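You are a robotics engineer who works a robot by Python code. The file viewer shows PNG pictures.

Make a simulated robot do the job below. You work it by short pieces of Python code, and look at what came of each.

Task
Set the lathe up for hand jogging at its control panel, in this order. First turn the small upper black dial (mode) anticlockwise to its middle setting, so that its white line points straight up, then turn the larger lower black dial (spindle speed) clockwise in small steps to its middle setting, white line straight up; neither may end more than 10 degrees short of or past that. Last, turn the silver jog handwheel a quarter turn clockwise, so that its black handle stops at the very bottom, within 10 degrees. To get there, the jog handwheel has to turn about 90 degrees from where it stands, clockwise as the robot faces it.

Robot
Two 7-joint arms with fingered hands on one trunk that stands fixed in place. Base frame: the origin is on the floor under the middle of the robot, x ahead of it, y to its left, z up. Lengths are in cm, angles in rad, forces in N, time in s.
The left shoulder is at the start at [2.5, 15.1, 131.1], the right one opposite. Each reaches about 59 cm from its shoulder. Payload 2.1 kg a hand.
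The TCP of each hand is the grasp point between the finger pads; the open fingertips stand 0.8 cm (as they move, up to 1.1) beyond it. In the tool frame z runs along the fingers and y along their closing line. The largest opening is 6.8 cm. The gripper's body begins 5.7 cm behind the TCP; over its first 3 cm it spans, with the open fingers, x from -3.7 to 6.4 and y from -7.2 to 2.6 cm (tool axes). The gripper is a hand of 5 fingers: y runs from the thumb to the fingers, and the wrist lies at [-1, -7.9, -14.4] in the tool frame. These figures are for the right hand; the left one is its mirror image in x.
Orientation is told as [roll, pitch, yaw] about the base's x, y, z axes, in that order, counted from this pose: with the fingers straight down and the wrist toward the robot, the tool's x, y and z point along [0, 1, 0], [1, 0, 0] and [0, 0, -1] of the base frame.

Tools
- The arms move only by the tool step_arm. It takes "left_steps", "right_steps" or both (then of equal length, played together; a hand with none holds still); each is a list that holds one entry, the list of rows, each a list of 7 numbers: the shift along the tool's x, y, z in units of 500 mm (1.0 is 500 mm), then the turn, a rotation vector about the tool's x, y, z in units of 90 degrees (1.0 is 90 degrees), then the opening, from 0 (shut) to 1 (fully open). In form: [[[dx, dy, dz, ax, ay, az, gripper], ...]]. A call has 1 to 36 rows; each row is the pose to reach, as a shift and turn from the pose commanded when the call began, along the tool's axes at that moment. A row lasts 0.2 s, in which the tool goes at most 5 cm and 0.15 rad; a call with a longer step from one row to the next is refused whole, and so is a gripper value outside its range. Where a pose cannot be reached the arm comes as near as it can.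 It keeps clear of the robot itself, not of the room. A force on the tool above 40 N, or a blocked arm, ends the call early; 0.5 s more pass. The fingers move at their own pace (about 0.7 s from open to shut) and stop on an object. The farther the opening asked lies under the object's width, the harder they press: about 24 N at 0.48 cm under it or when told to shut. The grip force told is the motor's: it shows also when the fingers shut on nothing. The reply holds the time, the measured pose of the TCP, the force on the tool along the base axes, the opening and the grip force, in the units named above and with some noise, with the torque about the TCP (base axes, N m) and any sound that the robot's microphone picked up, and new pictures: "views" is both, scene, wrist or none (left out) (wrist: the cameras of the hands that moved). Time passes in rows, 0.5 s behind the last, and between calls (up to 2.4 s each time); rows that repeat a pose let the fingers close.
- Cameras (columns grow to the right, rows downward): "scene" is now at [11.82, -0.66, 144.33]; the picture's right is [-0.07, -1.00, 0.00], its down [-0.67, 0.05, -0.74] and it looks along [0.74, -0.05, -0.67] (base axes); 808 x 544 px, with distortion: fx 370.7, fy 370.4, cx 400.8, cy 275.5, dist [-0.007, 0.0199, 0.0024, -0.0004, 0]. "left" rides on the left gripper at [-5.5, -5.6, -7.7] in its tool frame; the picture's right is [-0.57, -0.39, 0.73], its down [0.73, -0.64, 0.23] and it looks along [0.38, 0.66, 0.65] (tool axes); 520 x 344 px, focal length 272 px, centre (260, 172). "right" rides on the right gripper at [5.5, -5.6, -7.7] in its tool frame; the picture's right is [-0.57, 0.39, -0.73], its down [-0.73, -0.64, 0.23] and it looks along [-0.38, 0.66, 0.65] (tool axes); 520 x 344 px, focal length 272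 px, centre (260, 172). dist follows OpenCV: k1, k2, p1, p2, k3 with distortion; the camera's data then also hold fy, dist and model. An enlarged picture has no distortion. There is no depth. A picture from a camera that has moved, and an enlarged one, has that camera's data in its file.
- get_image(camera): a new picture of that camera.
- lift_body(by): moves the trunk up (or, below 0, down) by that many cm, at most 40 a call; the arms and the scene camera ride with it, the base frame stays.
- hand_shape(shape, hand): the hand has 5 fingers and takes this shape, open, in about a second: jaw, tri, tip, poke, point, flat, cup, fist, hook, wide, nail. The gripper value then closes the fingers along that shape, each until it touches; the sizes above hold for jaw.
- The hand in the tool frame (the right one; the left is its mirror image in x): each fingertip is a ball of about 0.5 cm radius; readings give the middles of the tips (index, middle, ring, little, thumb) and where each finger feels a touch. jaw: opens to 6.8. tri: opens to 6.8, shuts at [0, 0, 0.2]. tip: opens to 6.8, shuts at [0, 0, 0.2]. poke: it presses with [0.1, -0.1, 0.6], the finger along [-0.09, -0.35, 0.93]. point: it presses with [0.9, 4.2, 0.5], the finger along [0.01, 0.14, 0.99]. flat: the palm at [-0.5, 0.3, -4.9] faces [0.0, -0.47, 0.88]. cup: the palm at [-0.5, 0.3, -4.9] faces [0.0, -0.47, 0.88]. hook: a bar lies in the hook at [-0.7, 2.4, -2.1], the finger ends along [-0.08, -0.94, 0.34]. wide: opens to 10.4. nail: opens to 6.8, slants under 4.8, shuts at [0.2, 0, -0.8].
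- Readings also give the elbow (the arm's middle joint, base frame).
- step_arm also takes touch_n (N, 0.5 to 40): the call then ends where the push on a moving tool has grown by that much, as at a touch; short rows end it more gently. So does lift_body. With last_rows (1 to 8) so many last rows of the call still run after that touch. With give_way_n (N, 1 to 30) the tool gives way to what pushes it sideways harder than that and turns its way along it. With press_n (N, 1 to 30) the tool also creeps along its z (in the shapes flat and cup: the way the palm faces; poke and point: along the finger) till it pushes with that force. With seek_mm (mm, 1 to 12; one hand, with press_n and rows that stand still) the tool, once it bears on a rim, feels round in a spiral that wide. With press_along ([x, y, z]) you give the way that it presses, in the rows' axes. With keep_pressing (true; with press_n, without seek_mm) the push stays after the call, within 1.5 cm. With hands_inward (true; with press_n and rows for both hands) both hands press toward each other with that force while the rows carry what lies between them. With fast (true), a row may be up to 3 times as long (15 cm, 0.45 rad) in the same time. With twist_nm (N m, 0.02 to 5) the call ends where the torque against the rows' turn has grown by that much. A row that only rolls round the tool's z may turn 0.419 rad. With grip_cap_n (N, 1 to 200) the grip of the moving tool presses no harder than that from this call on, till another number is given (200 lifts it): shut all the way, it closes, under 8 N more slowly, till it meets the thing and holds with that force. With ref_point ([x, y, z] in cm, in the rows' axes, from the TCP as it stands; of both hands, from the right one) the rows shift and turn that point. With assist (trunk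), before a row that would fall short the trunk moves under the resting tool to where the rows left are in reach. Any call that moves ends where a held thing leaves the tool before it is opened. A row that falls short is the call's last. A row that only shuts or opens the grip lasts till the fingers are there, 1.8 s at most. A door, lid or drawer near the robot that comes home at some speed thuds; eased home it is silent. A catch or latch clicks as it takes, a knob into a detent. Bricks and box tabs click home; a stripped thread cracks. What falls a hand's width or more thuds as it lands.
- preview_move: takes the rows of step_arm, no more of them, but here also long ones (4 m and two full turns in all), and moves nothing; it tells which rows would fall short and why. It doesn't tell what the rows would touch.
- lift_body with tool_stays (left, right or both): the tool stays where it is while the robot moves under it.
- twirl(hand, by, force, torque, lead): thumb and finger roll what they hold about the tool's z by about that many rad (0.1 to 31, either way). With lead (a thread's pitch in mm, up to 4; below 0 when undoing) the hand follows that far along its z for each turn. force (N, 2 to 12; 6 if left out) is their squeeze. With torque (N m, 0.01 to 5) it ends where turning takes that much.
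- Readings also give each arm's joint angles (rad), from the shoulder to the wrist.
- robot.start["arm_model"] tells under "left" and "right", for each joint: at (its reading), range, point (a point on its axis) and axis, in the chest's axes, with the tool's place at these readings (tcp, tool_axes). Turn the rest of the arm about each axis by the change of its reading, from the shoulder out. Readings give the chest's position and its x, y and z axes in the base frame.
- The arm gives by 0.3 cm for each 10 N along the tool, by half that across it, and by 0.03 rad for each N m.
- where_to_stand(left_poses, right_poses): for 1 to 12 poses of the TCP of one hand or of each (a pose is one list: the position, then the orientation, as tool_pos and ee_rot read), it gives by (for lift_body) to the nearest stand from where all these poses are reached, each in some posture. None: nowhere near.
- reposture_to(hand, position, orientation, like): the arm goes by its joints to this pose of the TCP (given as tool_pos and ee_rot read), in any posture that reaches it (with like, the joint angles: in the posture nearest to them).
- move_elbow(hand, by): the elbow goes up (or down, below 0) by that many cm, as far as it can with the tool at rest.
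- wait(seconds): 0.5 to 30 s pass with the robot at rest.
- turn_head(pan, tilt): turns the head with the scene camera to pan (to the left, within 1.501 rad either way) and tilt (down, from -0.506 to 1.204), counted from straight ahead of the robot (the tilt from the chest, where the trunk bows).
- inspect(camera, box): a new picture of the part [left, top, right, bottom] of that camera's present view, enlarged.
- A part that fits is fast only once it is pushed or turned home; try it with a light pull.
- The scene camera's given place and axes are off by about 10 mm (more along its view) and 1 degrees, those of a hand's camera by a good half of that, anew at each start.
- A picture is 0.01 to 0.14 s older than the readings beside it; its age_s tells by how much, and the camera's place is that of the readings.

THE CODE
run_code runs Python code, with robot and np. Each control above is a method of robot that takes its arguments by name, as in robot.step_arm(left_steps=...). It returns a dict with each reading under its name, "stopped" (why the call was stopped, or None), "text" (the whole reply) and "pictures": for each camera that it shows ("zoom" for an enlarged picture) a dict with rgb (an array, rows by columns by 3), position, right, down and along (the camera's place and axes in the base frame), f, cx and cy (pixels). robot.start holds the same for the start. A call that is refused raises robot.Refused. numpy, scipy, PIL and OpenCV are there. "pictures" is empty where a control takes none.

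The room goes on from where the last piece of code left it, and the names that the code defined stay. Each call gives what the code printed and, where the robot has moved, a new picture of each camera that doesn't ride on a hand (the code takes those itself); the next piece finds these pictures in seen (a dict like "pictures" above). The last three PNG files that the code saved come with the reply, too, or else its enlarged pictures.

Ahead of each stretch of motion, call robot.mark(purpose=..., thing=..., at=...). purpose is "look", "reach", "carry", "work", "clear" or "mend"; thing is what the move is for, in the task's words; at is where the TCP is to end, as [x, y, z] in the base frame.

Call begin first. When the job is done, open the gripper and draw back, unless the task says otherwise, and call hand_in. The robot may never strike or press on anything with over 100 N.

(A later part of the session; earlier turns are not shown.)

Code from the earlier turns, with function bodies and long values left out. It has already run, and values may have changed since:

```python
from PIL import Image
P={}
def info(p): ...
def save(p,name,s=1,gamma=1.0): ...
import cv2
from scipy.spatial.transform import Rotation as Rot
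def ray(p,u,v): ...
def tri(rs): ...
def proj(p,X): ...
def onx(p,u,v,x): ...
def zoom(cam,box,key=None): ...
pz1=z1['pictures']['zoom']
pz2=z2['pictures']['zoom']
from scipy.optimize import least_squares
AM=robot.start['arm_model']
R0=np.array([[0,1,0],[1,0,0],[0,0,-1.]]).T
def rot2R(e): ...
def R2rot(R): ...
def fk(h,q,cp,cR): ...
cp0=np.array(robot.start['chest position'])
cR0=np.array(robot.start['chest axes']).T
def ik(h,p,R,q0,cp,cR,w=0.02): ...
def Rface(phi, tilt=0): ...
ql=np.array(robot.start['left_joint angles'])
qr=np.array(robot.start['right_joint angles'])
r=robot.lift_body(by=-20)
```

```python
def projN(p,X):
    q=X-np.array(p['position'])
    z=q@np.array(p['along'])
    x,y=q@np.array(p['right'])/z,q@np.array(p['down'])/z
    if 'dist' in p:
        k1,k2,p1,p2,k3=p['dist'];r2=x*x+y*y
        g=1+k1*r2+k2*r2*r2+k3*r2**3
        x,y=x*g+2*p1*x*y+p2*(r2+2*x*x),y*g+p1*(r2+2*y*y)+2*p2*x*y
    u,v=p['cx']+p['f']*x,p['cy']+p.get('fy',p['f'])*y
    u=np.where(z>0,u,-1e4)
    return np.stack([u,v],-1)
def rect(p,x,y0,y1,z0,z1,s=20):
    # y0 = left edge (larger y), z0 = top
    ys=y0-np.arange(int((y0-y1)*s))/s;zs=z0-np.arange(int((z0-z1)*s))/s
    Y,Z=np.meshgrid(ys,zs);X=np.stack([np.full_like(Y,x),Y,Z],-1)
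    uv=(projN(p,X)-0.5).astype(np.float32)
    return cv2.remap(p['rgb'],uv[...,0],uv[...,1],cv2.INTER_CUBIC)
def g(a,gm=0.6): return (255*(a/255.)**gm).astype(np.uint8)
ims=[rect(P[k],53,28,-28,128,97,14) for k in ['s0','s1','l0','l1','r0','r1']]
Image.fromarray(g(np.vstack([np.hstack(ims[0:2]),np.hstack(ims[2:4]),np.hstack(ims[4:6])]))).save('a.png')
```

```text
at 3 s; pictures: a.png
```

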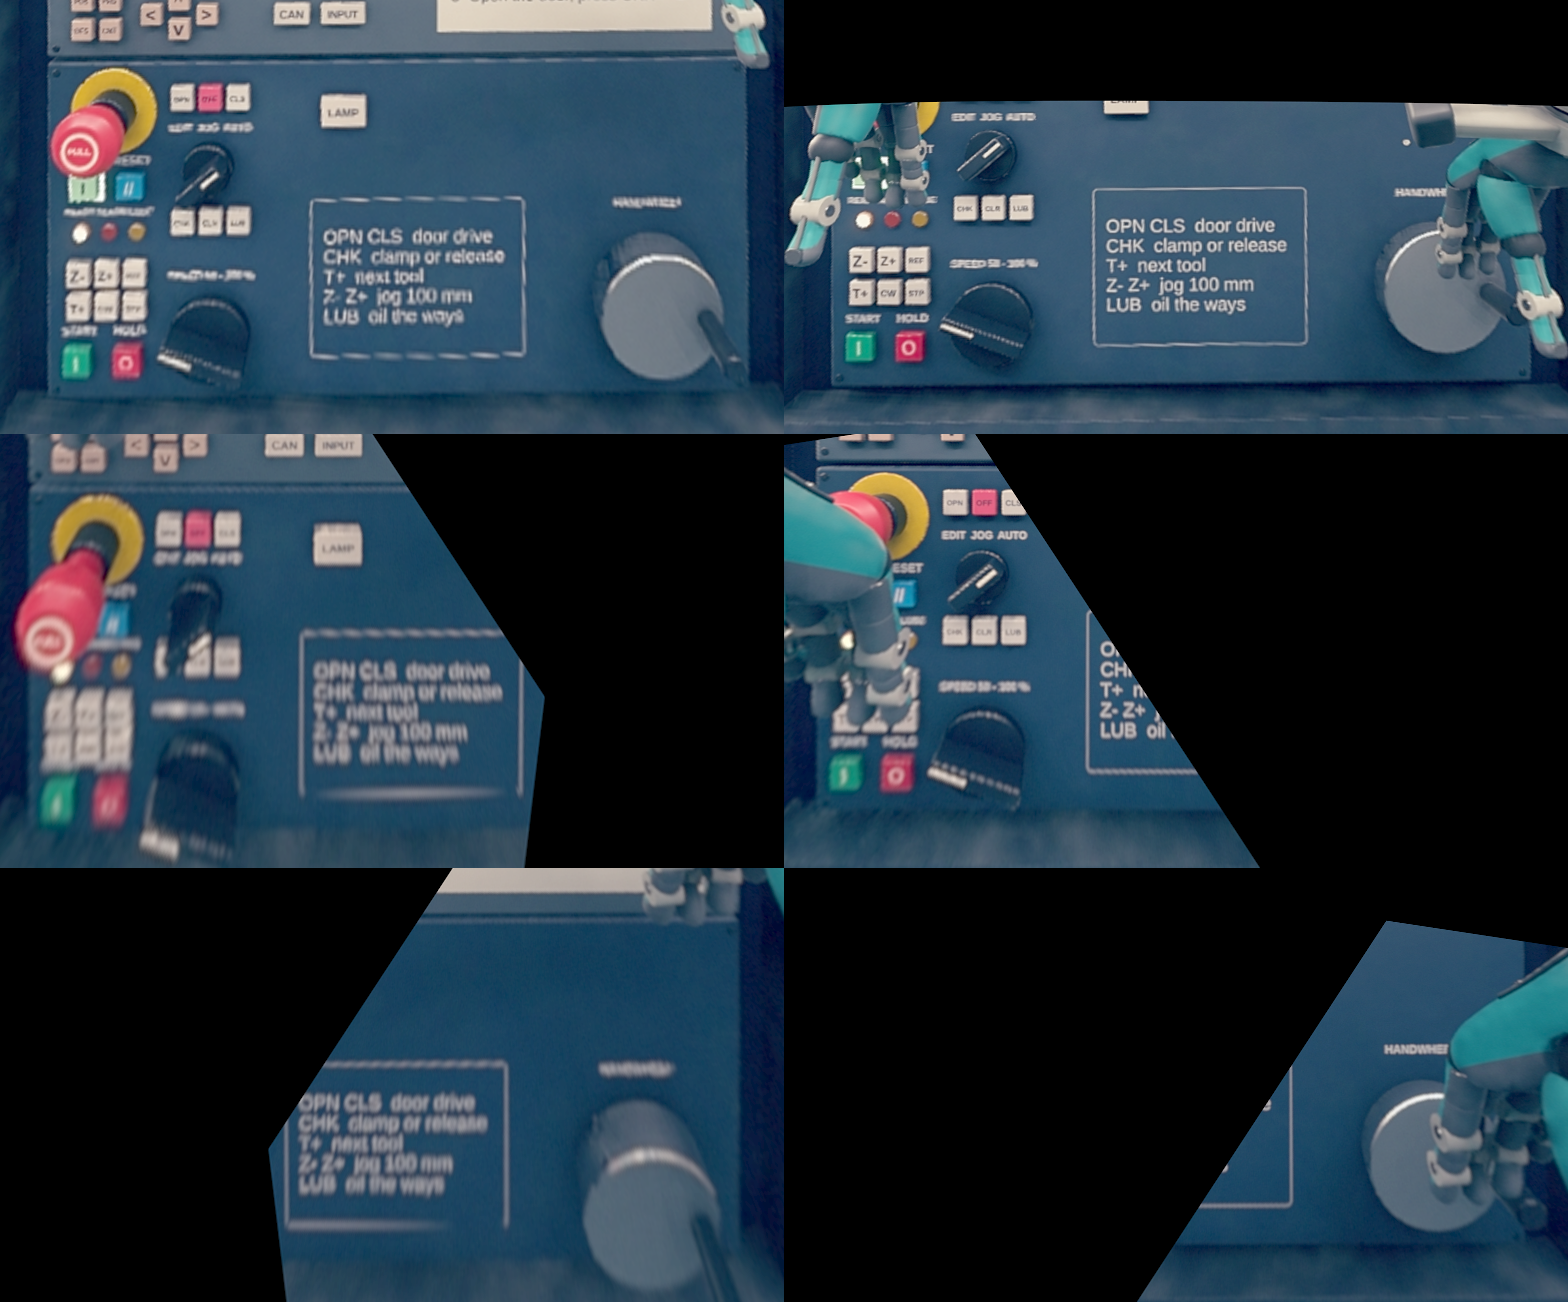

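```python
# features: (y,z,halfw,halfh) in the s0 rectification at x=53
def yz(px,py): return 28-px/14,128-py/14
feats={'EDIT':(181,127,1.2,.6,'s0L'),'JOG':(209,127,1.4,.6,'s0L'),'AUTO':(239,127,1.3,.6,'s0L'),'SPEED':(211,275,3.5,.7,'s0L'),'START':(79,331,1.5,.5,'s0L'),'HOLDt':(130,331,1.5,.5,'s0L'),
'bTL':(311,200,1,1,'s0B'),'bBL':(311,355,1,1,'s0B'),'bTR':(524,198,1,1,'s0B'),'bBR':(524,353,1,1,'s0B'),'OPN':(337,237,1.4,1.2,'s0B'),'LUB':(337,312,1.4,1.3,'s0B'),'ways':(448,312,1.8,1.3,'s0B'),'drive':(480,244,2,1.3,'s0B'),
'HAND':(626,203,1.6,.7,'s0R')}
def gray(a): 
    a=a.astype(np.float32)[...,0]; return a
def match(name,key,s=20,rad=2.2,x=53,p=None,guess=None,blur=1.5):
    px,py,hw,hh,ref=feats[name];y,z=yz(px,py)
    T=cv2.GaussianBlur(gray(rect(P[ref],53,y+hw,y-hw,z+hh,z-hh,s)),(0,0),blur)
    p=p or P[key]
    yc,zc=guess if guess is not None else (y,z)
    I=cv2.GaussianBlur(gray(rect(p,x,yc+hw+rad,yc-hw-rad,zc+hh+rad,zc-hh-rad,s)),(0,0),0.7)
    M=cv2.matchTemplate(I,T,cv2.TM_CCOEFF_NORMED)
    j,i=np.unravel_index(np.argmax(M),M.shape)
    if not(0<j<M.shape[0]-1 and 0<i<M.shape[1]-1): return None
    di=(M[j,i-1]-M[j,i+1])/(2*(M[j,i-1]-2*M[j,i]+M[j,i+1]));dj=(M[j-1,i]-M[j+1,i])/(2*(M[j-1,i]-2*M[j,i]+M[j+1,i]))
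    X=np.array([x,yc+rad-(i+di)/s,zc+rad-(j+dj)/s])
    return projN(p,X),float(M[j,i]),X-[x,y,z]
obs=[]
for key in ['s0L','s0B','s0R','s1L','s1B','s1R','l0','l1','r0','r1']:
    for n in feats:
        y,z=yz(*feats[n][:2]);uv=projN(P[key],np.array([53,y,z]));H,W=P[key]['rgb'].shape[:2]
        if not(0<uv[0]<W and 0<uv[1]<H): continue
        m=match(n,key)
        if m: print(key,n,m[0].round(1),round(m[1],2),m[2].round(2)); obs.append((key,n,m[0],m[1],m[2]))
```

```text
s0L EDIT [383.3 149.6] 0.94 [ 0.  0. -0.]
s0L JOG [438.2 147.7] 0.94 [ 0. -0. -0.]
s0L AUTO [496.4 145.6] 0.94 [ 0.  0. -0.]
s0L SPEED [499.5 359.2] 0.95 [ 0. -0. -0.]
s0L START [303.2 435.7] 0.94 [ 0.  0. -0.]
s0L HOLDt [386.5 431.7] 0.94 [ 0.  0. -0.]
s0L bTL [652.5 252.1] 0.93 [ 0.   -0.01 -0.  ]
s0L bBL [681.6 444.5] 0.94 [ 0. -0. -0.]
s0L OPN [704.9 300.9] 0.95 [ 0. -0.  0.]
s0L LUB [716.1 394.3] 0.95 [ 0. -0.  0.]
s0B bTL [ 94.8 130.1] 0.91 [0. 0. 0.]
s0B bBL [141.6 438.3] 0.91 [ 0. -0.  0.]
s0B bTR [695.7 101.2] 0.91 [0. 0. 0.]
s0B bBR [666.3 409.5] 0.92 [ 0. -0. -0.]
s0B OPN [178.9 208.5] 0.94 [0. 0. 0.]
s0B LUB [196.9 357.9] 0.94 [ 0.  0. -0.]
s0B ways [481.2 344.7] 0.92 [ 0. -0. -0.]
s0B drive [568.5 206.5] 0.92 [ 0.   -0.    0.01]
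s0R bTR [ 42.3 101.9] 0.91 [ 0.  0. -0.]
s0R bBR [-39.3 451.5] 0.63 [ 0.    1.45 -1.65]
s0R HAND [321.2 101.8] 0.95 [0. 0. 0.]
s1L EDIT [295.1  42.1] 0.92 [0.   0.08 0.75]
s1L JOG [352.   41.7] 0.93 [0.   0.07 0.75]
s1L AUTO [412.2  41.3] 0.93 [0.   0.08 0.75]
s1L SPEED [437.4 329.2] 0.93 [0.   0.08 0.82]
s1L START [255.8 418.4] 0.92 [0.   0.06 0.87]
s1L HOLDt [335.7 416.2] 0.93 [0.   0.07 0.86]
s1L bTL [579.7 195.2] 0.91 [0.   0.09 0.76]
s1L bBL [618.4 440.7] 0.93 [0.   0.09 0.84]
s1L OPN [634.2 261.6] 0.93 [0.   0.1  0.78]
s1L LUB [649.1 380.4] 0.95 [0.   0.1  0.81]
s1B bTL [93.8 88.1] 0.89 [0.   0.1  0.76]
s1B bBL [157.3 490.4] 0.9 [0.   0.1  0.83]
s1B bTR [700.1  72.2] 0.86 [0.   0.14 0.73]
s1B bBR [660.7 471.1] 0.89 [0.   0.13 0.79]
s1B OPN [183. 197.] 0.92 [0.   0.1  0.78]
s1B LUB [207.5 391.7] 0.93 [0.   0.1  0.81]
s1B ways [483.9 384.2] 0.91 [0.   0.11 0.79]
s1B drive [570.8 208.8] 0.89 [0.   0.12 0.76]
s1R bTR [90.  59.6] 0.87 [0.   0.14 0.73]
s1R bBR [ 57.4 388.3] 0.89 [0.   0.13 0.79]
s1R HAND [319.5  68.9] 0.95 [0.   0.15 0.7 ]
l0 EDIT [314.9 155.9] 0.85 [0.   0.95 0.28]
l0 JOG [325.8 143.3] 0.87 [0.   0.87 0.25]
l0 AUTO [337.9 129.4] 0.83 [0.   0.82 0.22]
l0 SPEED [367.9 164. ] 0.79 [ 0.    0.86 -0.02]
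l0 START [337.4 212.5] 0.49 [0.   1.4  0.05]
l0 HOLDt [353.3 196.7] 0.49 [ 0.    1.11 -0.  ]
l0 bTL [389.4 110.2] 0.84 [0.   0.65 0.03]
l0 bBL [419.8 138.2] 0.62 [ 0.    0.73 -0.17]
l0 OPN [409. 106.] 0.8 [ 0.    0.6  -0.03]
l0 LUB [423.1 121.1] 0.75 [ 0.    0.65 -0.19]
l0 ways [472.5  71.4] 0.84 [ 0.    0.36 -0.23]
l0 drive [480.5  33.6] 0.88 [ 0.    0.26 -0.1 ]
l1 EDIT [147.   79.6] 0.97 [0.   0.79 1.91]
l1 JOG [159.1  55.2] 0.96 [0.   0.71 1.88]
l1 AUTO [172.8  27.1] 0.97 [0.   0.65 1.86]
l1 SPEED [266.1 110. ] 0.92 [0.   0.75 1.61]
l1 START [243.5 188. ] 0.9 [0.   1.03 1.64]
l1 HOLDt [261.2 165.2] 0.88 [0.   0.94 1.58]
l1 bTL [271.6   3.4] 0.6 [0.   0.51 1.6 ]
l1 bBL [348.6  73.2] 0.91 [0.   0.56 1.37]
l1 OPN [320.   12.9] 0.57 [0.   0.48 0.08]
l1 LUB [345.5  39.4] 0.92 [0.   0.49 1.42]
r0 bBL [ 5.3 40. ] 0.69 [ 0.    1.76 -0.05]
r0 bTR [146.5 113.3] 0.85 [0.   1.22 0.15]
r0 bBR [109.  143.3] 0.64 [ 0.    1.24 -0.15]
r0 OPN [33.7 10.8] 0.84 [0.   1.69 0.15]
r0 LUB [24.3 40.5] 0.8 [0.  1.7 0. ]
r0 ways [ 83.1 101.1] 0.84 [ 0.    1.42 -0.04]
r0 drive [113.  100.9] 0.86 [0.   1.34 0.11]
r0 HAND [189.4 164.6] 0.86 [0.   0.89 0.1 ]
r1 bTR [284.5   2.3] 0.52 [ 0.    1.15 -0.1 ]
r1 bBR [197.8  70.9] 0.94 [0.   1.21 1.22]
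r1 ways [182.6  47.6] 0.39 [ 0.   -2.04 -1.5 ]
r1 drive [238.5 -45.7] 1.0 [0.   1.85 2.1 ]
r1 HAND [352.5  91.7] 0.96 [0.   0.86 1.5 ]
at 3 s; pictures: none, as the robot has not moved
```

```python
bad={('s0R','bBR'),('l0','START'),('l0','HOLDt'),('l1','bTL'),('l1','OPN'),('r1','bTR'),('r1','ways'),('r1','drive'),('r0','bBL')}
OBS=[(k,n,uv) for k,n,uv,sc,_ in obs if (k,n) not in bad]
names=list(feats)
def corr(p,c,extra=None):
    B=np.array([p['right'],p['down'],p['along']],float).T
    U,_,Vt=np.linalg.svd(B);B=U@Vt
    q=dict(p);pos=np.array(p['position'])+B@c[:3]
    B2=B@Rot.from_rotvec(c[3:]).as_matrix()
    if extra is not None:
        pos=pos+extra[:3];B2=Rot.from_rotvec(extra[3:]).as_matrix()@B2
    q['position']=pos;q['right'],q['down'],q['along']=B2.T
    return q
CI={'s':0,'l':1,'r':2}
EXTRA=[]  # (key, X in base, uv, sigma px)
def BA(verbose=True):
    global CAL,PL,FE,EX
    shots=sorted({k[:2] for k,_,_ in OBS}|{e[0][:2] for e in EXTRA})
    n0=18+3+2*len(names)
    def unpack(v): return v[:18].reshape(3,6),v[18:21],v[21:n0].reshape(-1,2),dict(zip(shots,v[n0:].reshape(-1,6)))
    def f(v):
        C,pl,F,E=unpack(v);res=[]
        cams={k:corr(P[k],C[CI[k[0]]],E[k[:2]]) for k in {o[0] for o in OBS}|{e[0] for e in EXTRA}}
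        for k,n,uv in OBS:
            y,z=F[names.index(n)];X=np.array([pl[0]+pl[1]*y+pl[2]*(z-110),y,z])
            sg=0.5 if P[k]['f']<400 else 0.7
            res+=list((projN(cams[k],X)-uv)/sg)
        for k,X,uv,sg in EXTRA: res+=list((projN(cams[k],np.array(X))-uv)/sg)
        res+=list(C[0]/[.5,.5,.8,.01,.01,.01])+list(C[1]/[.3,.3,.45,.006,.006,.006])+list(C[2]/[.3,.3,.45,.006,.006,.006])
        res+=[pl[2]/0.002,pl[1]/0.1]
        for s in shots: res+=list(E[s]/([.05,.05,.05,.001,.001,.001] if s[0]=='s' else [.08,.08,.08,.002,.002,.002]))
        # box edges level and plumb
        gF=lambda n:F[names.index(n)]
        res+=[(gF('bTL')[1]-gF('bTR')[1])/.06,(gF('bBL')[1]-gF('bBR')[1])/.06]
        return np.array(res)
    v0=np.r_[np.zeros(18),53,0,0,np.array([yz(*feats[n][:2]) for n in names]).ravel(),np.zeros(6*len(shots))]
    s=least_squares(f,v0,loss='soft_l1',f_scale=2,x_scale='jac')
    CAL,PL,F,EX=unpack(s.x);FE=dict(zip(names,F))
    cov=np.linalg.inv(s.jac.T@s.jac);sd=np.sqrt(np.diag(cov))
    if verbose:
        print('cost',s.cost,len(s.fun));print(CAL.round(3));print('plane',PL.round(4),sd[18:21].round(4))
        print('JOG',FE['JOG'].round(2),sd[23:25].round(2),'SPEED',FE['SPEED'].round(2),'HAND',FE['HAND'].round(2),sd[n0-2:n0].round(2))
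    return s
s=BA()
def C(k): return corr(P[k],CAL[CI[k[0]]],EX.get(k[:2]))
RD={'0':robot.start,'1':r}
def tips(rd,h): return np.array(rd[h+'_tool_pos'])+np.array(rd[h+'_fingertips'])@rot2R(rd[h+'_ee_rot']).T
def overlay(k,rd,sc=2,hands=('left','right'),p=None):
    p=p or C(k)
    a=cv2.resize(g(p['rgb'],.7),None,fx=sc,fy=sc,interpolation=cv2.INTER_CUBIC)
    for h in hands:
        for X in tips(rd,h):
            uv=projN(p,X)*sc;d=(X-p['position'])@np.array(p['along'])
            if d>0 and abs(uv).max()<5000: cv2.circle(a,(int(uv[0]),int(uv[1])),int(.5*p['f']/d*sc),(255,0,0),1)
    return a
zoom('scene',[40,20,200,160],'s1F');zoom('scene',[500,70,660,200],'s1G')
Image.fromarray(np.hstack([overlay('s1F',r,1),overlay('s1G',r,1)])).save('a.png')
Image.fromarray(overlay('l1',r)).save('b.png');Image.fromarray(overlay('r1',r)).save('c.png')
```

```text
cost 4.406814103909766 194
[[-0.706 -0.325 -0.653  0.008 -0.002  0.005]
 [ 0.186 -0.07   0.115 -0.001  0.003 -0.002]
 [ 0.034  0.076 -0.002  0.001 -0.001 -0.001]]
plane [ 5.15516e+01 -3.50000e-03 -1.00000e-04] [0.2684 0.0046 0.0018]
JOG [ 13.34 120.9 ] [0.24 0.26] SPEED [ 13.22 110.79] HAND [-15.38 115.46] [0.24 0.26]
at 3 s; pictures: a.png, b.png, c.png
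```

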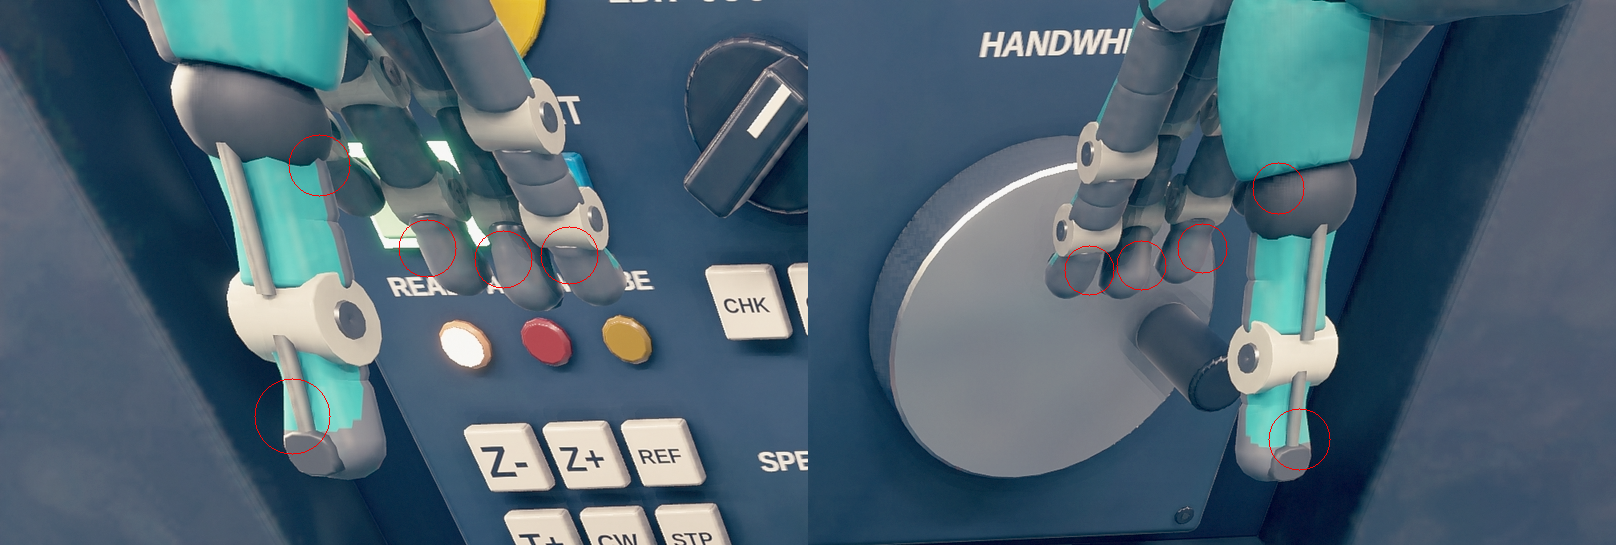

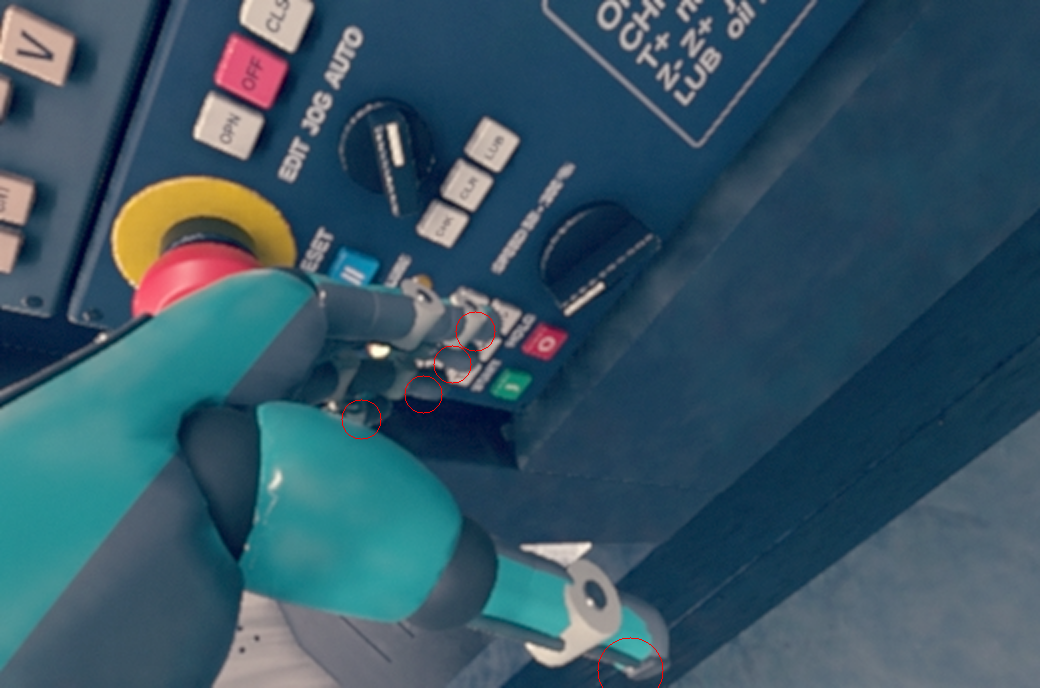

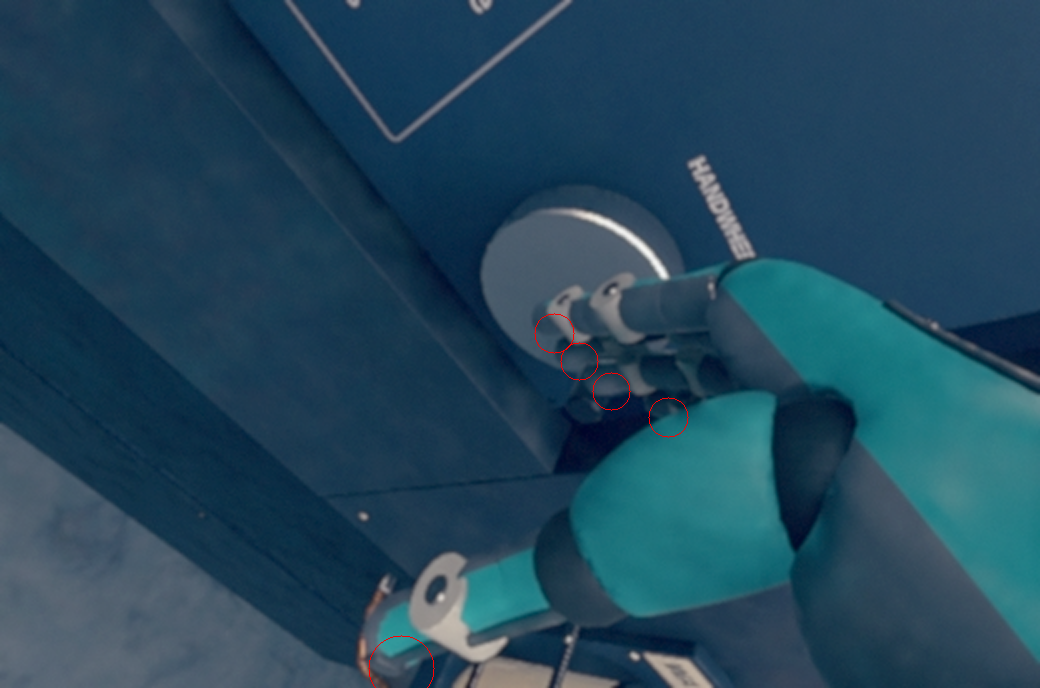

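```python
save(P['s1m'],'a.png',1,0.6);save(P['s1s'],'b.png',1,0.6);save(P['s1R'],'c.png',1,0.6)
```

```text
at 3 s; pictures: a.png, b.png, c.png
```

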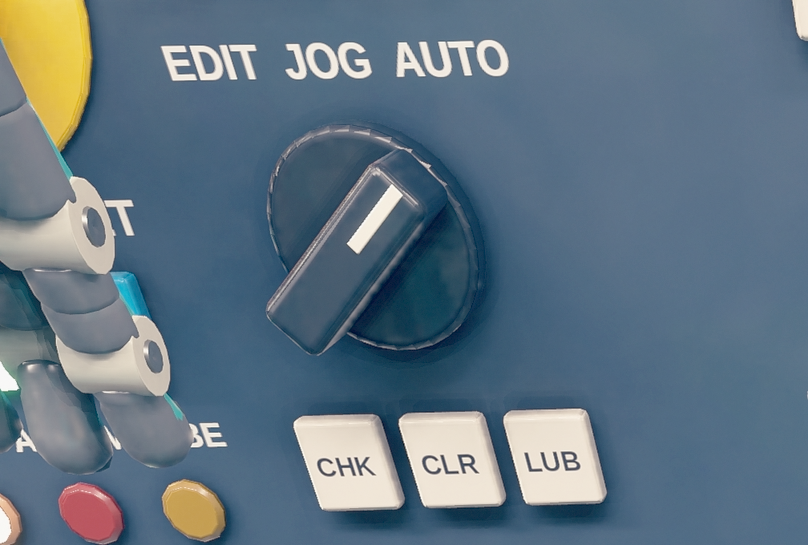

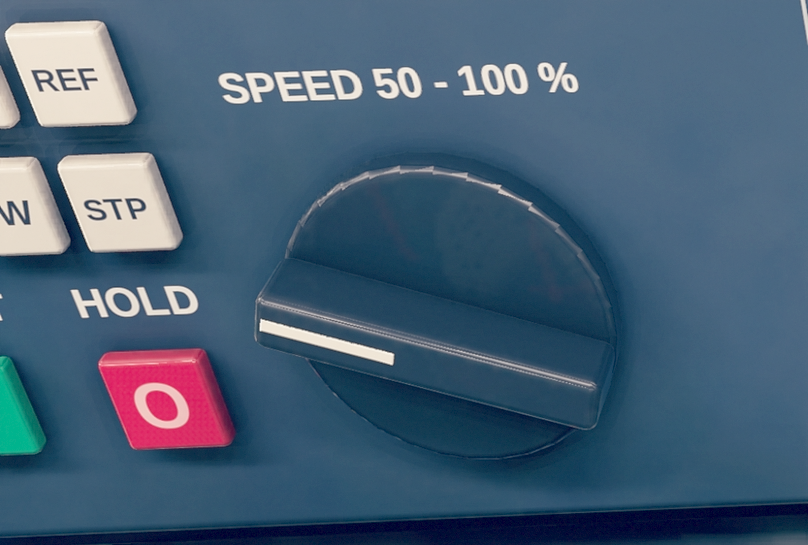

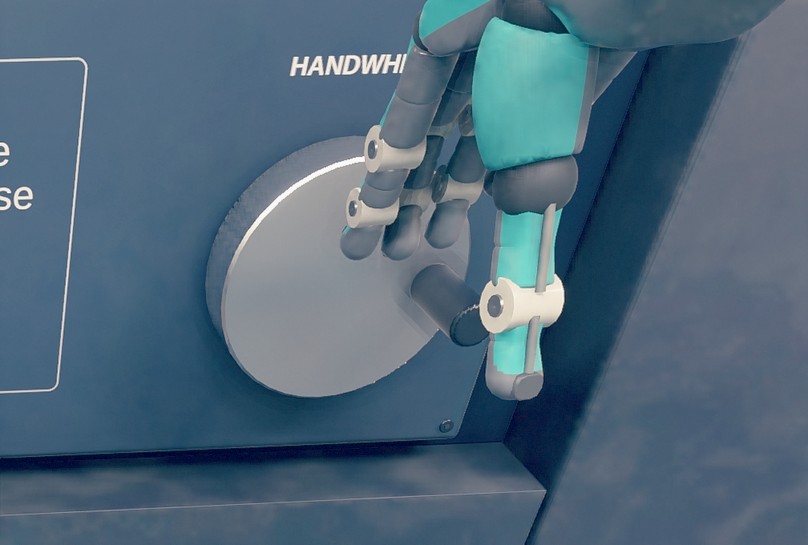

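```python
def T(**d):
    X,e=tri([ray(C(k),*uv) for k,uv in d.items()]);return X,e
M={}
for n,d in dict(
 m_lineOut=dict(s0m=(450,223),s1m=(396,189)),m_lineIn=dict(s0m=(390,277),s1m=(353,249)),
 m_tailL=dict(s0m=(276,334),s1m=(267,313)),m_tailR=dict(s0m=(334,369),s1m=(317,355)),m_headL=dict(s0m=(428,200),s1m=(378,165)),m_headR=dict(s0m=(482,234),s1m=(424,209)),
 m_baseHeadL=dict(s0m=(445,138),s1m=(396,148)),
 s_lineOut=dict(s0s=(259,306),s1s=(260,325)),s_lineIn=dict(s0s=(380,326),s1s=(394,359)),s_TL=dict(s0s=(259,286),s1s=(258,301)),s_TR=dict(s0s=(565,338),s1s=(598,388)),s_BR=dict(s0s=(558,370),s1s=(594,429)),s_BL=dict(s0s=(253,316),s1s=(256,342)),
 s_baseTL=dict(s0s=(279,224),s1s=(287,257)),
 CHK=dict(s0m=(335,418),s1m=(346,467)),LUB=dict(s0m=(598,405),s1m=(553,461)),HOLD=dict(s0s=(143,328),s1s=(162,405)),STP=dict(s0s=(119,186),s1s=(116,209)),
 h_end=dict(s0R=(508,411),s1R=(472,325)),ledgeF=dict(s0R=(643,516),s1R=(545,490)),ledgeB=dict(s0R=(600,429),s1R=(503,442)),screw=dict(s0R=(514,435),s1R=(446,426)),
 PULL=dict(s0L=(198,197),l0=(304,208))).items():
    M[n],e=T(**d);print(n,M[n].round(2),e)
def circfit(kp,x):
    Q=np.array([onx(C(k),u,v,x)[1:] for k,(u,v) in kp])
    s=least_squares(lambda c:np.linalg.norm(Q-c[:2],axis=1)-c[2],[*Q.mean(0),2]);return s.x.round(2),np.abs(s.fun).max().round(2)
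def circ3(kp,x0):
    def f(c):
        Q=np.array([onx(C(k),u,v,c[0])[1:] for k,(u,v) in kp]);return np.linalg.norm(Q-c[1:3],axis=1)-c[3]
    Q=np.array([onx(C(k),u,v,x0)[1:] for k,(u,v) in kp])
    s=least_squares(f,[x0,*Q.mean(0),2]);return s.x.round(2),np.abs(s.fun).max().round(2)
print('mode skirt',circ3([('s0m',p) for p in [(273,195),(300,140),(370,114),(450,132),(522,210),(490,292),(430,314)]]+[('s1m',p) for p in [(269,200),(290,150),(345,127),(440,180),(476,270),(450,335),(400,349)]],51))
print('speed skirt',circ3([('s0s',p) for p in [(280,215),(330,170),(410,154),(500,174),(565,230),(440,364)]]+[('s1s',p) for p in [(290,245),(330,190),(415,168),(520,200),(600,290),(480,459),(380,432)]],51))
print('wheel face',circ3([('s0R',p) for p in [(211,355),(245,270),(320,224),(400,210),(480,235),(513,290),(320,436),(240,412),(420,412)]]+[('s1R',p) for p in [(222,300),(245,230),(300,180),(360,157),(250,380),(310,396),(390,374),(469,240)]],50))
```

```text
m_lineOut [ 48.95  12.03 119.47] [0.0, 0.0]
m_lineIn [ 48.97  13.   118.63] [0.0, 0.0]
m_tailL [ 49.07  14.76 117.7 ] [0.0, 0.0]
m_tailR [ 49.09  14.16 117.05] [0.01, 0.01]
m_headL [ 49.04  12.25 119.79] [0.01, 0.01]
m_headR [ 49.11  11.72 119.16] [0.02, 0.02]
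m_baseHeadL [ 50.43  12.31 119.82] [0.04, 0.04]
s_lineOut [ 48.9   15.74 107.85] [0.0, 0.0]
s_lineIn [ 48.95  13.75 107.13] [0.01, 0.01]
s_TL [ 49.04  15.69 108.22] [0.01, 0.01]
s_TR [ 49.18  10.58 106.33] [0.0, 0.0]
s_BR [ 49.08  10.8  105.6 ] [0.01, 0.01]
s_BL [ 49.01  15.95 107.5 ] [0.0, 0.0]
s_baseTL [ 50.55  15.61 108.28] [0.02, 0.02]
CHK [ 51.03  15.07 114.72] [0.0, 0.0]
LUB [ 51.04  11.27 114.73] [0.01, 0.01]
HOLD [ 50.97  18.86 105.37] [0.01, 0.01]
STP [ 50.99  18.35 109.04] [0.01, 0.01]
h_end [ 46.27 -19.67 109.58] [0.02, 0.02]
ledgeF [ 49.91 -26.85 101.19] [0.01, 0.01]
ledgeB [ 53.51 -26.91 101.18] [0.01, 0.01]
screw [ 51.62 -23.15 103.1 ] [0.0, 0.0]
PULL [ 46.87  19.69 122.25] [0.05, 0.05]
mode skirt (array([ 50.72,  13.25, 118.4 ,   1.66]), np.float64(0.02))
speed skirt (array([ 50.77,  13.27, 106.9 ,   2.77]), np.float64(0.04))
wheel face (array([ 49.6 , -16.86, 109.55,   3.98]), np.float64(0.06))
at 3 s; pictures: none, as the robot has not moved
```

```python
from scipy.spatial.transform import Slerp
CMD={h:(np.array(r[h+'_tool_pos']),rot2R(r[h+'_ee_rot'])) for h in ['left','right']}
GR={'left':1.0,'right':1.0}
def rows_of(h,poses):
    p0,Rc=CMD[h];out=[]
    for p,R,gp in poses:
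        out.append([float(v) for v in np.r_[Rc.T@(np.array(p)-p0)/50,Rot.from_matrix(Rc.T@R).as_rotvec()/(np.pi/2),gp]])
    return out
def ease(t): return 0.5-0.5*np.cos(np.pi*np.clip(t,0,1))
def soft(t):
    t=np.clip(t,0,1);return 0.45*t+0.55*ease(t)
def slerp(Ra,Rb,t): return Ra@Rot.from_rotvec(Rot.from_matrix(Ra.T@Rb).as_rotvec()*t).as_matrix()
def bez(Q,t):
    Q=[np.array(q,float) for q in Q]
    while len(Q)>1: Q=[a+(b-a)*t for a,b in zip(Q[:-1],Q[1:])]
    return Q[0]
def stepsz(h,poses):
    pr=CMD[h];m=[0,0]
    for p,R,_ in poses:
        m[0]=max(m[0],np.linalg.norm(np.array(p)-pr[0]));m[1]=max(m[1],Rot.from_matrix(pr[1].T@R).magnitude());pr=(np.array(p),R)
    return np.round(m,3)
def go(h,poses,**kw):
    global r
    r=robot.step_arm(**{h+'_steps':[rows_of(h,poses)]},**kw)
    if r['stopped'] is None: CMD[h]=(np.array(poses[-1][0],float),poses[-1][1])
    else: CMD[h]=(np.array(r[h+'_tool_pos']),rot2R(r[h+'_ee_rot']))
    GR[h]=poses[-1][2]
    rep(h);return r
def phi_of(R): return np.degrees(np.arctan2(-R[1,1],R[2,1]))
def rep(h):
    print('stopped:',r['stopped'])
    for l in r['text'].split('\n'):
        if not l.startswith('left' if h=='right' else 'right') and not l.startswith(('head','trunk','chest axes')): print(l)
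    R=rot2R(r[h+'_ee_rot']);print('phi',round(phi_of(R),1),'z axis',R[:,2].round(3))
MC=np.array([13.25,118.4]);SC=np.array([13.27,106.9])
def at(x,c): return np.array([x,c[0],c[1]])
p0,Ra=CMD['left'];N=17
appr=[(bez([p0,p0+[1.5,-.4,0],at(41,MC),at(45.5,MC)],soft(i/N)),slerp(Ra,Rface(-41),soft(i/N)),1-0.55*ease(i/N*1.3)) for i in range(1,N+1)]
print(stepsz('left',appr))
base=appr[1::2]+[appr[-1],(at(49.6,MC),Rface(-41),.45),(at(49.6,MC),Rface(-65),.1),(at(49.6,MC),Rface(-90),.1),(at(46,MC),Rface(-90),.45)]
for nm,a0,a1,mid in [('A',20,90,-35),('B',-160,-90,-125)]:
    seq=base+[(at(45,(MC+SC)/2),Rface(mid),.45),(at(46,SC),Rface(a0),.45),(at(49.6,SC),Rface(a0),.45),(at(49.6,SC),Rface((a0+a1)/2),.1),(at(49.6,SC),Rface(a1+5),.1),(at(42,SC),Rface(a1),.45)]
    print(nm,robot.preview_move(left_steps=[rows_of('left',seq)])['text'])
    q=np.array(r['left_joint angles']);cp=np.array(r['chest position']);cR=np.array(r['chest axes']).T
    for p,R,_ in seq:
        q,e=ik('left',p,R,q,cp,cR);print(np.round(p,1),round(phi_of(R)),q.round(2),round(e,2),fk('left',q,cp,cR)[2][3].round(1))
```

```text
[0.717 0.131]
A every row is in reach
left fingertips at the last pose, as now bent (base frame): [[42.2, 9.3, 106.4], [42.3, 9.2, 107.5], [42.0, 9.2, 108.6], [40.8, 9.4, 109.6], [42.1, 17.0, 106.8]]
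[ 37.4  14.  118.6] -22 [ 1.88  0.66 -0.86  1.67  1.18 -1.94  0.84] 0.0 [ 21.3  27.  116.9]
[ 38.   13.9 118.6] -24 [ 1.81  0.73 -0.83  1.83  1.08 -1.85  0.97] 0.0 [ 20.8  28.2 115.7]
[ 38.8  13.7 118.6] -26 [ 1.72  0.79 -0.82  2.    0.91 -1.75  1.13] 0.0 [ 20.3  29.2 114. ]
[ 39.9  13.6 118.5] -28 [ 1.61  0.83 -0.84  2.15  0.64 -1.66  1.32] 0.0 [ 20.   29.9 112.2]
[ 41.2  13.4 118.5] -31 [ 1.49  0.82 -0.9   2.23  0.28 -1.59  1.51] 0.0 [ 20.1  29.8 110.2]
[ 42.6  13.3 118.4] -34 [ 1.4   0.78 -0.97  2.2  -0.09 -1.55  1.69] 0.0 [ 20.6  28.9 108.2]
[ 44.   13.3 118.4] -37 [ 1.33  0.71 -1.04  2.11 -0.39 -1.52  1.86] 0.0 [ 21.2  27.7 106.7]
[ 45.1  13.3 118.4] -40 [ 1.3   0.65 -1.09  1.98 -0.6  -1.51  2.  ] 0.0 [ 21.8  26.4 105.9]
[ 45.5  13.2 118.4] -41 [ 1.3   0.62 -1.1   1.93 -0.67 -1.51  2.06] 0.0 [ 22.1  25.9 105.6]
[ 49.6  13.2 118.4] -41 [ 1.34  0.53 -1.11  1.66 -0.68 -1.36  2.15] 0.0 [ 23.1  24.1 106.2]
[ 49.6  13.2 118.4] -65 [ 1.32  0.38 -0.96  1.61 -0.59 -1.53  2.31] 0.0 [ 24.1  21.2 105.7]
[ 49.6  13.2 118.4] -90 [ 1.32  0.23 -0.78  1.55 -0.5  -1.66  2.47] 0.0 [ 24.8  18.4 105.8]
[ 46.   13.2 118.4] -90 [ 1.27  0.29 -0.78  1.8  -0.51 -1.81  2.4 ] 0.0 [ 24.3  19.5 104.8]
[ 45.   13.3 112.6] -35 [ 1.15  0.68 -1.21  1.94 -0.86 -1.49  2.15] 0.0 [ 20.4  26.9 103.1]
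[ 46.   13.3 106.9] 20 [ 1.22  0.92 -1.51  1.8  -1.27 -1.03  1.94] 0.0 [ 17.7  30.8 104.9]
[ 49.6  13.3 106.9] 20 [ 1.27  0.8  -1.51  1.55 -1.31 -0.96  2.07] 0.0 [ 19.6  28.9 104.9]
[ 49.6  13.3 106.9] 55 [ 1.45  0.92 -1.63  1.6  -1.46 -0.59  1.83] 0.0 [ 18.6  31.  107.9]
[ 49.6  13.3 106.9] 95 [ 1.84  0.95 -1.95  1.66 -1.29 -0.18  1.32] 0.0 [ 18.3  31.4 113. ]
[ 42.   13.3 106.9] 90 [ 2.07  1.19 -2.23  2.13 -0.88 -0.39  0.91] 0.0 [ 13.5  34.6 113.9]
B every row is in reach
left fingertips at the last pose, as now bent (base frame): [[42.2, 16.9, 107.2], [42.3, 17.0, 106.1], [42.0, 17.0, 105.0], [40.8, 16.8, 104.0], [42.1, 9.2, 106.8]]
[ 37.4  14.  118.6] -22 [ 1.88  0.66 -0.86  1.67  1.18 -1.94  0.84] 0.0 [ 21.3  27.  116.9]
[ 38.   13.9 118.6] -24 [ 1.81  0.73 -0.83  1.83  1.08 -1.85  0.97] 0.0 [ 20.8  28.2 115.7]
[ 38.8  13.7 118.6] -26 [ 1.72  0.79 -0.82  2.    0.91 -1.75  1.13] 0.0 [ 20.3  29.2 114. ]
[ 39.9  13.6 118.5] -28 [ 1.61  0.83 -0.84  2.15  0.64 -1.66  1.32] 0.0 [ 20.   29.9 112.2]
[ 41.2  13.4 118.5] -31 [ 1.49  0.82 -0.9   2.23  0.28 -1.59  1.51] 0.0 [ 20.1  29.8 110.2]
[ 42.6  13.3 118.4] -34 [ 1.4   0.78 -0.97  2.2  -0.09 -1.55  1.69] 0.0 [ 20.6  28.9 108.2]
[ 44.   13.3 118.4] -37 [ 1.33  0.71 -1.04  2.11 -0.39 -1.52  1.86] 0.0 [ 21.2  27.7 106.7]
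[ 45.1  13.3 118.4] -40 [ 1.3   0.65 -1.09  1.98 -0.6  -1.51  2.  ] 0.0 [ 21.8  26.4 105.9]
[ 45.5  13.2 118.4] -41 [ 1.3   0.62 -1.1   1.93 -0.67 -1.51  2.06] 0.0 [ 22.1  25.9 105.6]
[ 49.6  13.2 118.4] -41 [ 1.34  0.53 -1.11  1.66 -0.68 -1.36  2.15] 0.0 [ 23.1  24.1 106.2]
[ 49.6  13.2 118.4] -65 [ 1.32  0.38 -0.96  1.61 -0.59 -1.53  2.31] 0.0 [ 24.1  21.2 105.7]
[ 49.6  13.2 118.4] -90 [ 1.32  0.23 -0.78  1.55 -0.5  -1.66  2.47] 0.0 [ 24.8  18.4 105.8]
[ 46.   13.2 118.4] -90 [ 1.27  0.29 -0.78  1.8  -0.51 -1.81  2.4 ] 0.0 [ 24.3  19.5 104.8]
[ 45.   13.3 112.6] -125 [ 1.06  0.13 -0.53  1.89 -0.44 -1.91  2.74] 0.0 [ 23.   16.7 100.7]
[ 46.   13.3 106.9] -160 [ 0.85 -0.05 -0.21  1.9  -0.29 -1.77  3.  ] 0.0 [20.7 13.5 97.3]
[ 49.6  13.3 106.9] -160 [ 0.95 -0.08 -0.16  1.66 -0.3  -1.62  3.  ] 0.0 [21.9 12.9 99. ]
[ 49.6  13.3 106.9] -125 [ 0.93  0.05 -0.46  1.62 -0.55 -1.57  2.83] 0.0 [21.6 15.1 98.4]
[ 49.6  13.3 106.9] -85 [ 0.92  0.22 -0.75  1.56 -0.82 -1.46  2.62] 0.0 [21.1 18.2 98.1]
[ 42.   13.3 106.9] -90 [ 0.73  0.3  -0.75  2.04 -0.86 -1.71  2.49] 0.0 [18.1 19.8 95.3]
at 3 s; pictures: scene
```

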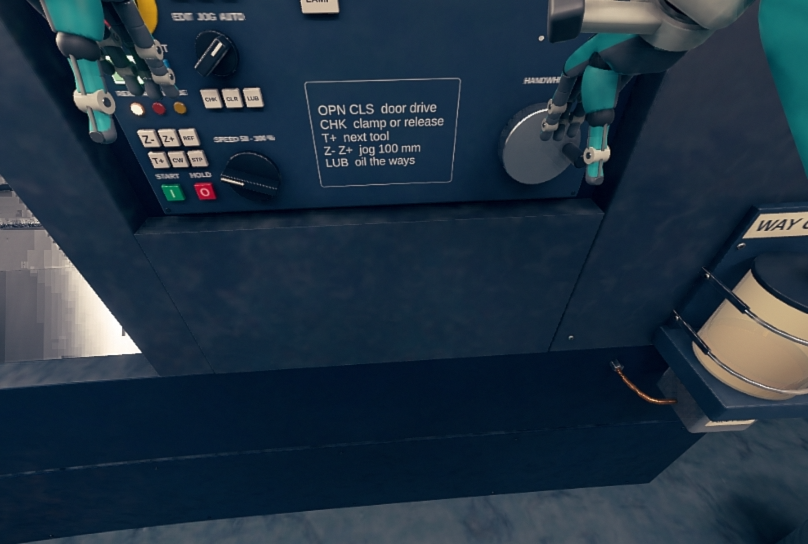

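```python
robot.mark(purpose='reach',thing='mode dial',at=[49.6,13.25,118.4])
go('left',appr,views='both')
RD['2']=r
P['l2']=r['pictures']['left'];P['s2']=r['pictures']['scene']
zoom('left',[150,90,390,320],'l2z');zoom('scene',[120,0,340,230],'s2L')
Image.fromarray(overlay('l2',r,2,['left'])).save('a.png');Image.fromarray(overlay('l2z',r,1,['left'])).save('b.png');Image.fromarray(overlay('s2L',r,1,['left'])).save('c.png')
```

```text
stopped: None
time_s: 7.6
left_tool_pos: [45.53, 13.1, 118.38]
left_ee_rot: [-1.569, -0.858, 1.565]
left_force: [-0.2, -0.5, 0.2]
left_ft_torque: [0.0, 0.04, 0.0]
left_opening: 2.99
left_gripper_force: 0.0
left_shape: jaw
left_fingertips: [[-0.36, 2.11, 0.3], [0.73, 2.03, 0.21], [1.84, 2.14, 0.02], [2.85, 2.12, -0.83], [-0.07, -1.97, 0.22]]
left_joint angles: [1.424, 0.668, -1.25, 1.97, -0.595, -1.592, 2.126]
left_elbow: [22.25, 26.5, 107.33]
left joints allow a turn about the tool's z of: [2.618, -2.618]
chest position: [2.39, -0.07, 111.12]
phi -40.8 z axis [ 1.    -0.004 -0.001]
at 8 s; pictures: scene, a.png, b.png, c.png
```

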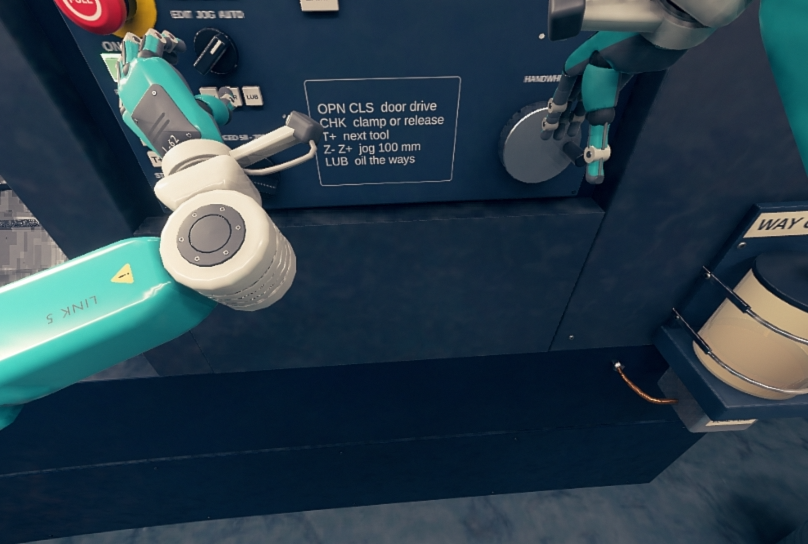

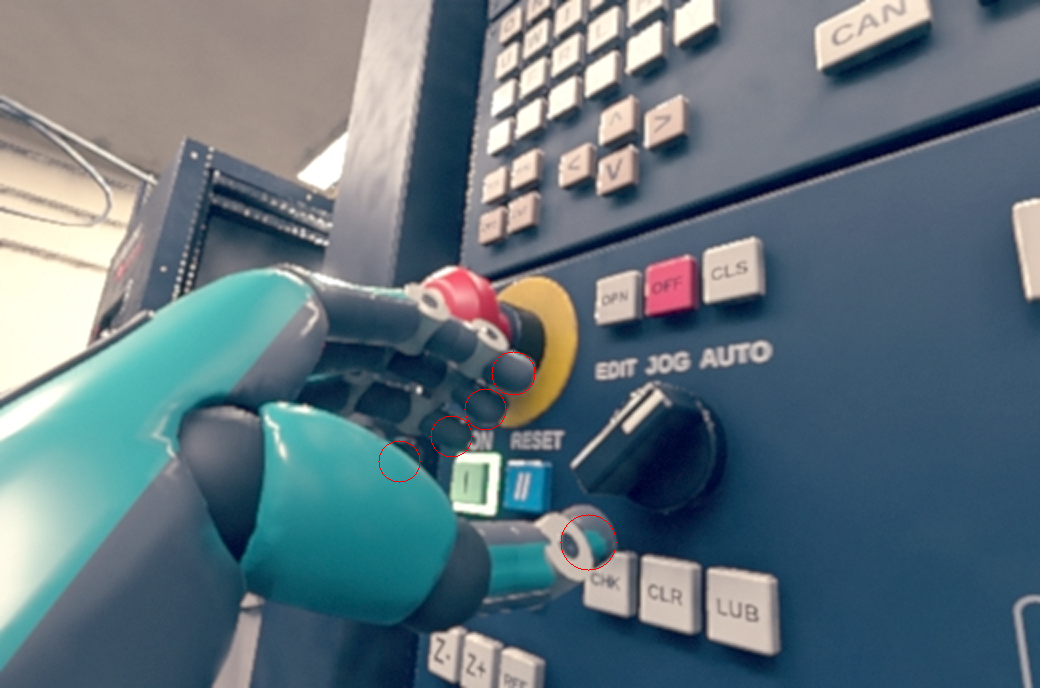

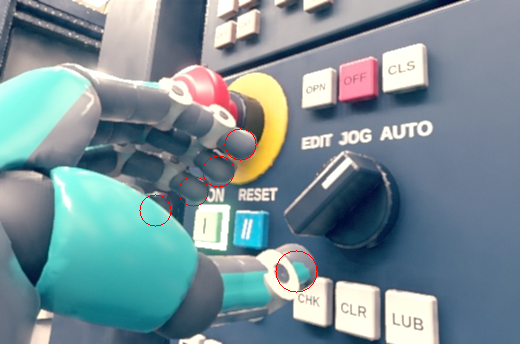

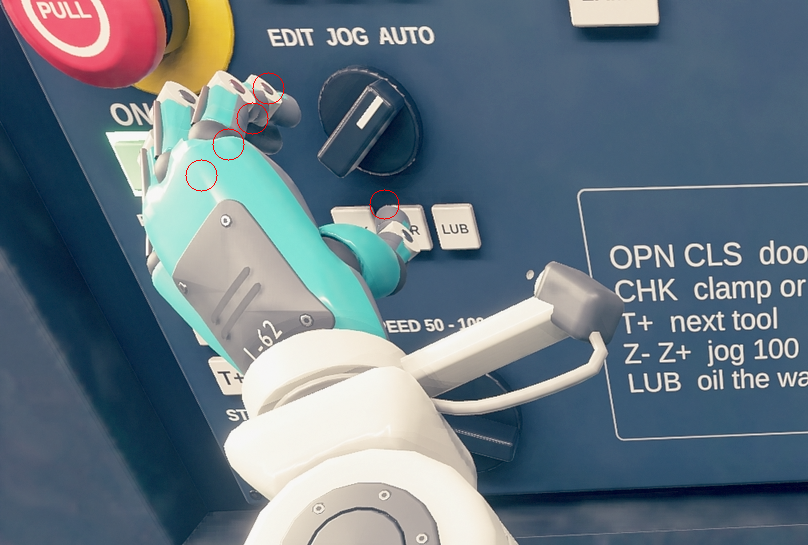

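```python
zoom('left',[270,150,400,280],'l2m');zoom('scene',[165,15,265,115],'s2m');zoom('left',[190,150,330,300],'l2f')
for n in ['EDIT','JOG','AUTO','bTL']:
    for k in ['l2','s2L']:
        m=match(n,k,x=PL[0],p=C(k),guess=FE[n],rad=1.2)
        if m: print(k,n,m[0].round(1),round(m[1],2),(onx(C(k),*m[0],PL[0])[1:]-FE[n]).round(2))
def mark_pts(a,p,pts,sc):
    for X in pts:
        uv=projN(p,np.array(X))*sc;cv2.drawMarker(a,(int(uv[0]),int(uv[1])),(0,255,0),cv2.MARKER_CROSS,10,1)
    return a
a=overlay('l2m',r,2.5,['left']);mark_pts(a,C('l2m'),[M[k] for k in M if k.startswith('m_')]+[M['CHK']],2.5);Image.fromarray(a).save('a.png')
Image.fromarray(overlay('s2m',r,1.5,['left'])).save('b.png')
Image.fromarray(overlay('l2f',r,2.5,['left'])).save('c.png')
```

```text
l2 EDIT [308.3 184.5] 0.97 [0.42 0.73]
s2L EDIT [292.6  36.9] 0.9 [ 0.02 -0.03]
l2 JOG [335.1 181.4] 0.95 [0.42 0.74]
s2L JOG [349.6  36.7] 0.89 [ 0.03 -0.03]
l2 AUTO [369.6 177.5] 0.98 [0.4  0.74]
s2L AUTO [410.4  36.3] 0.91 [ 0.01 -0.03]
l2 bTL [576.6 332.9] 0.86 [-1.1   0.05]
s2L bTL [578.7 191.2] 0.9 [ 0.01 -0.03]
at 8 s; pictures: a.png, b.png, c.png
```

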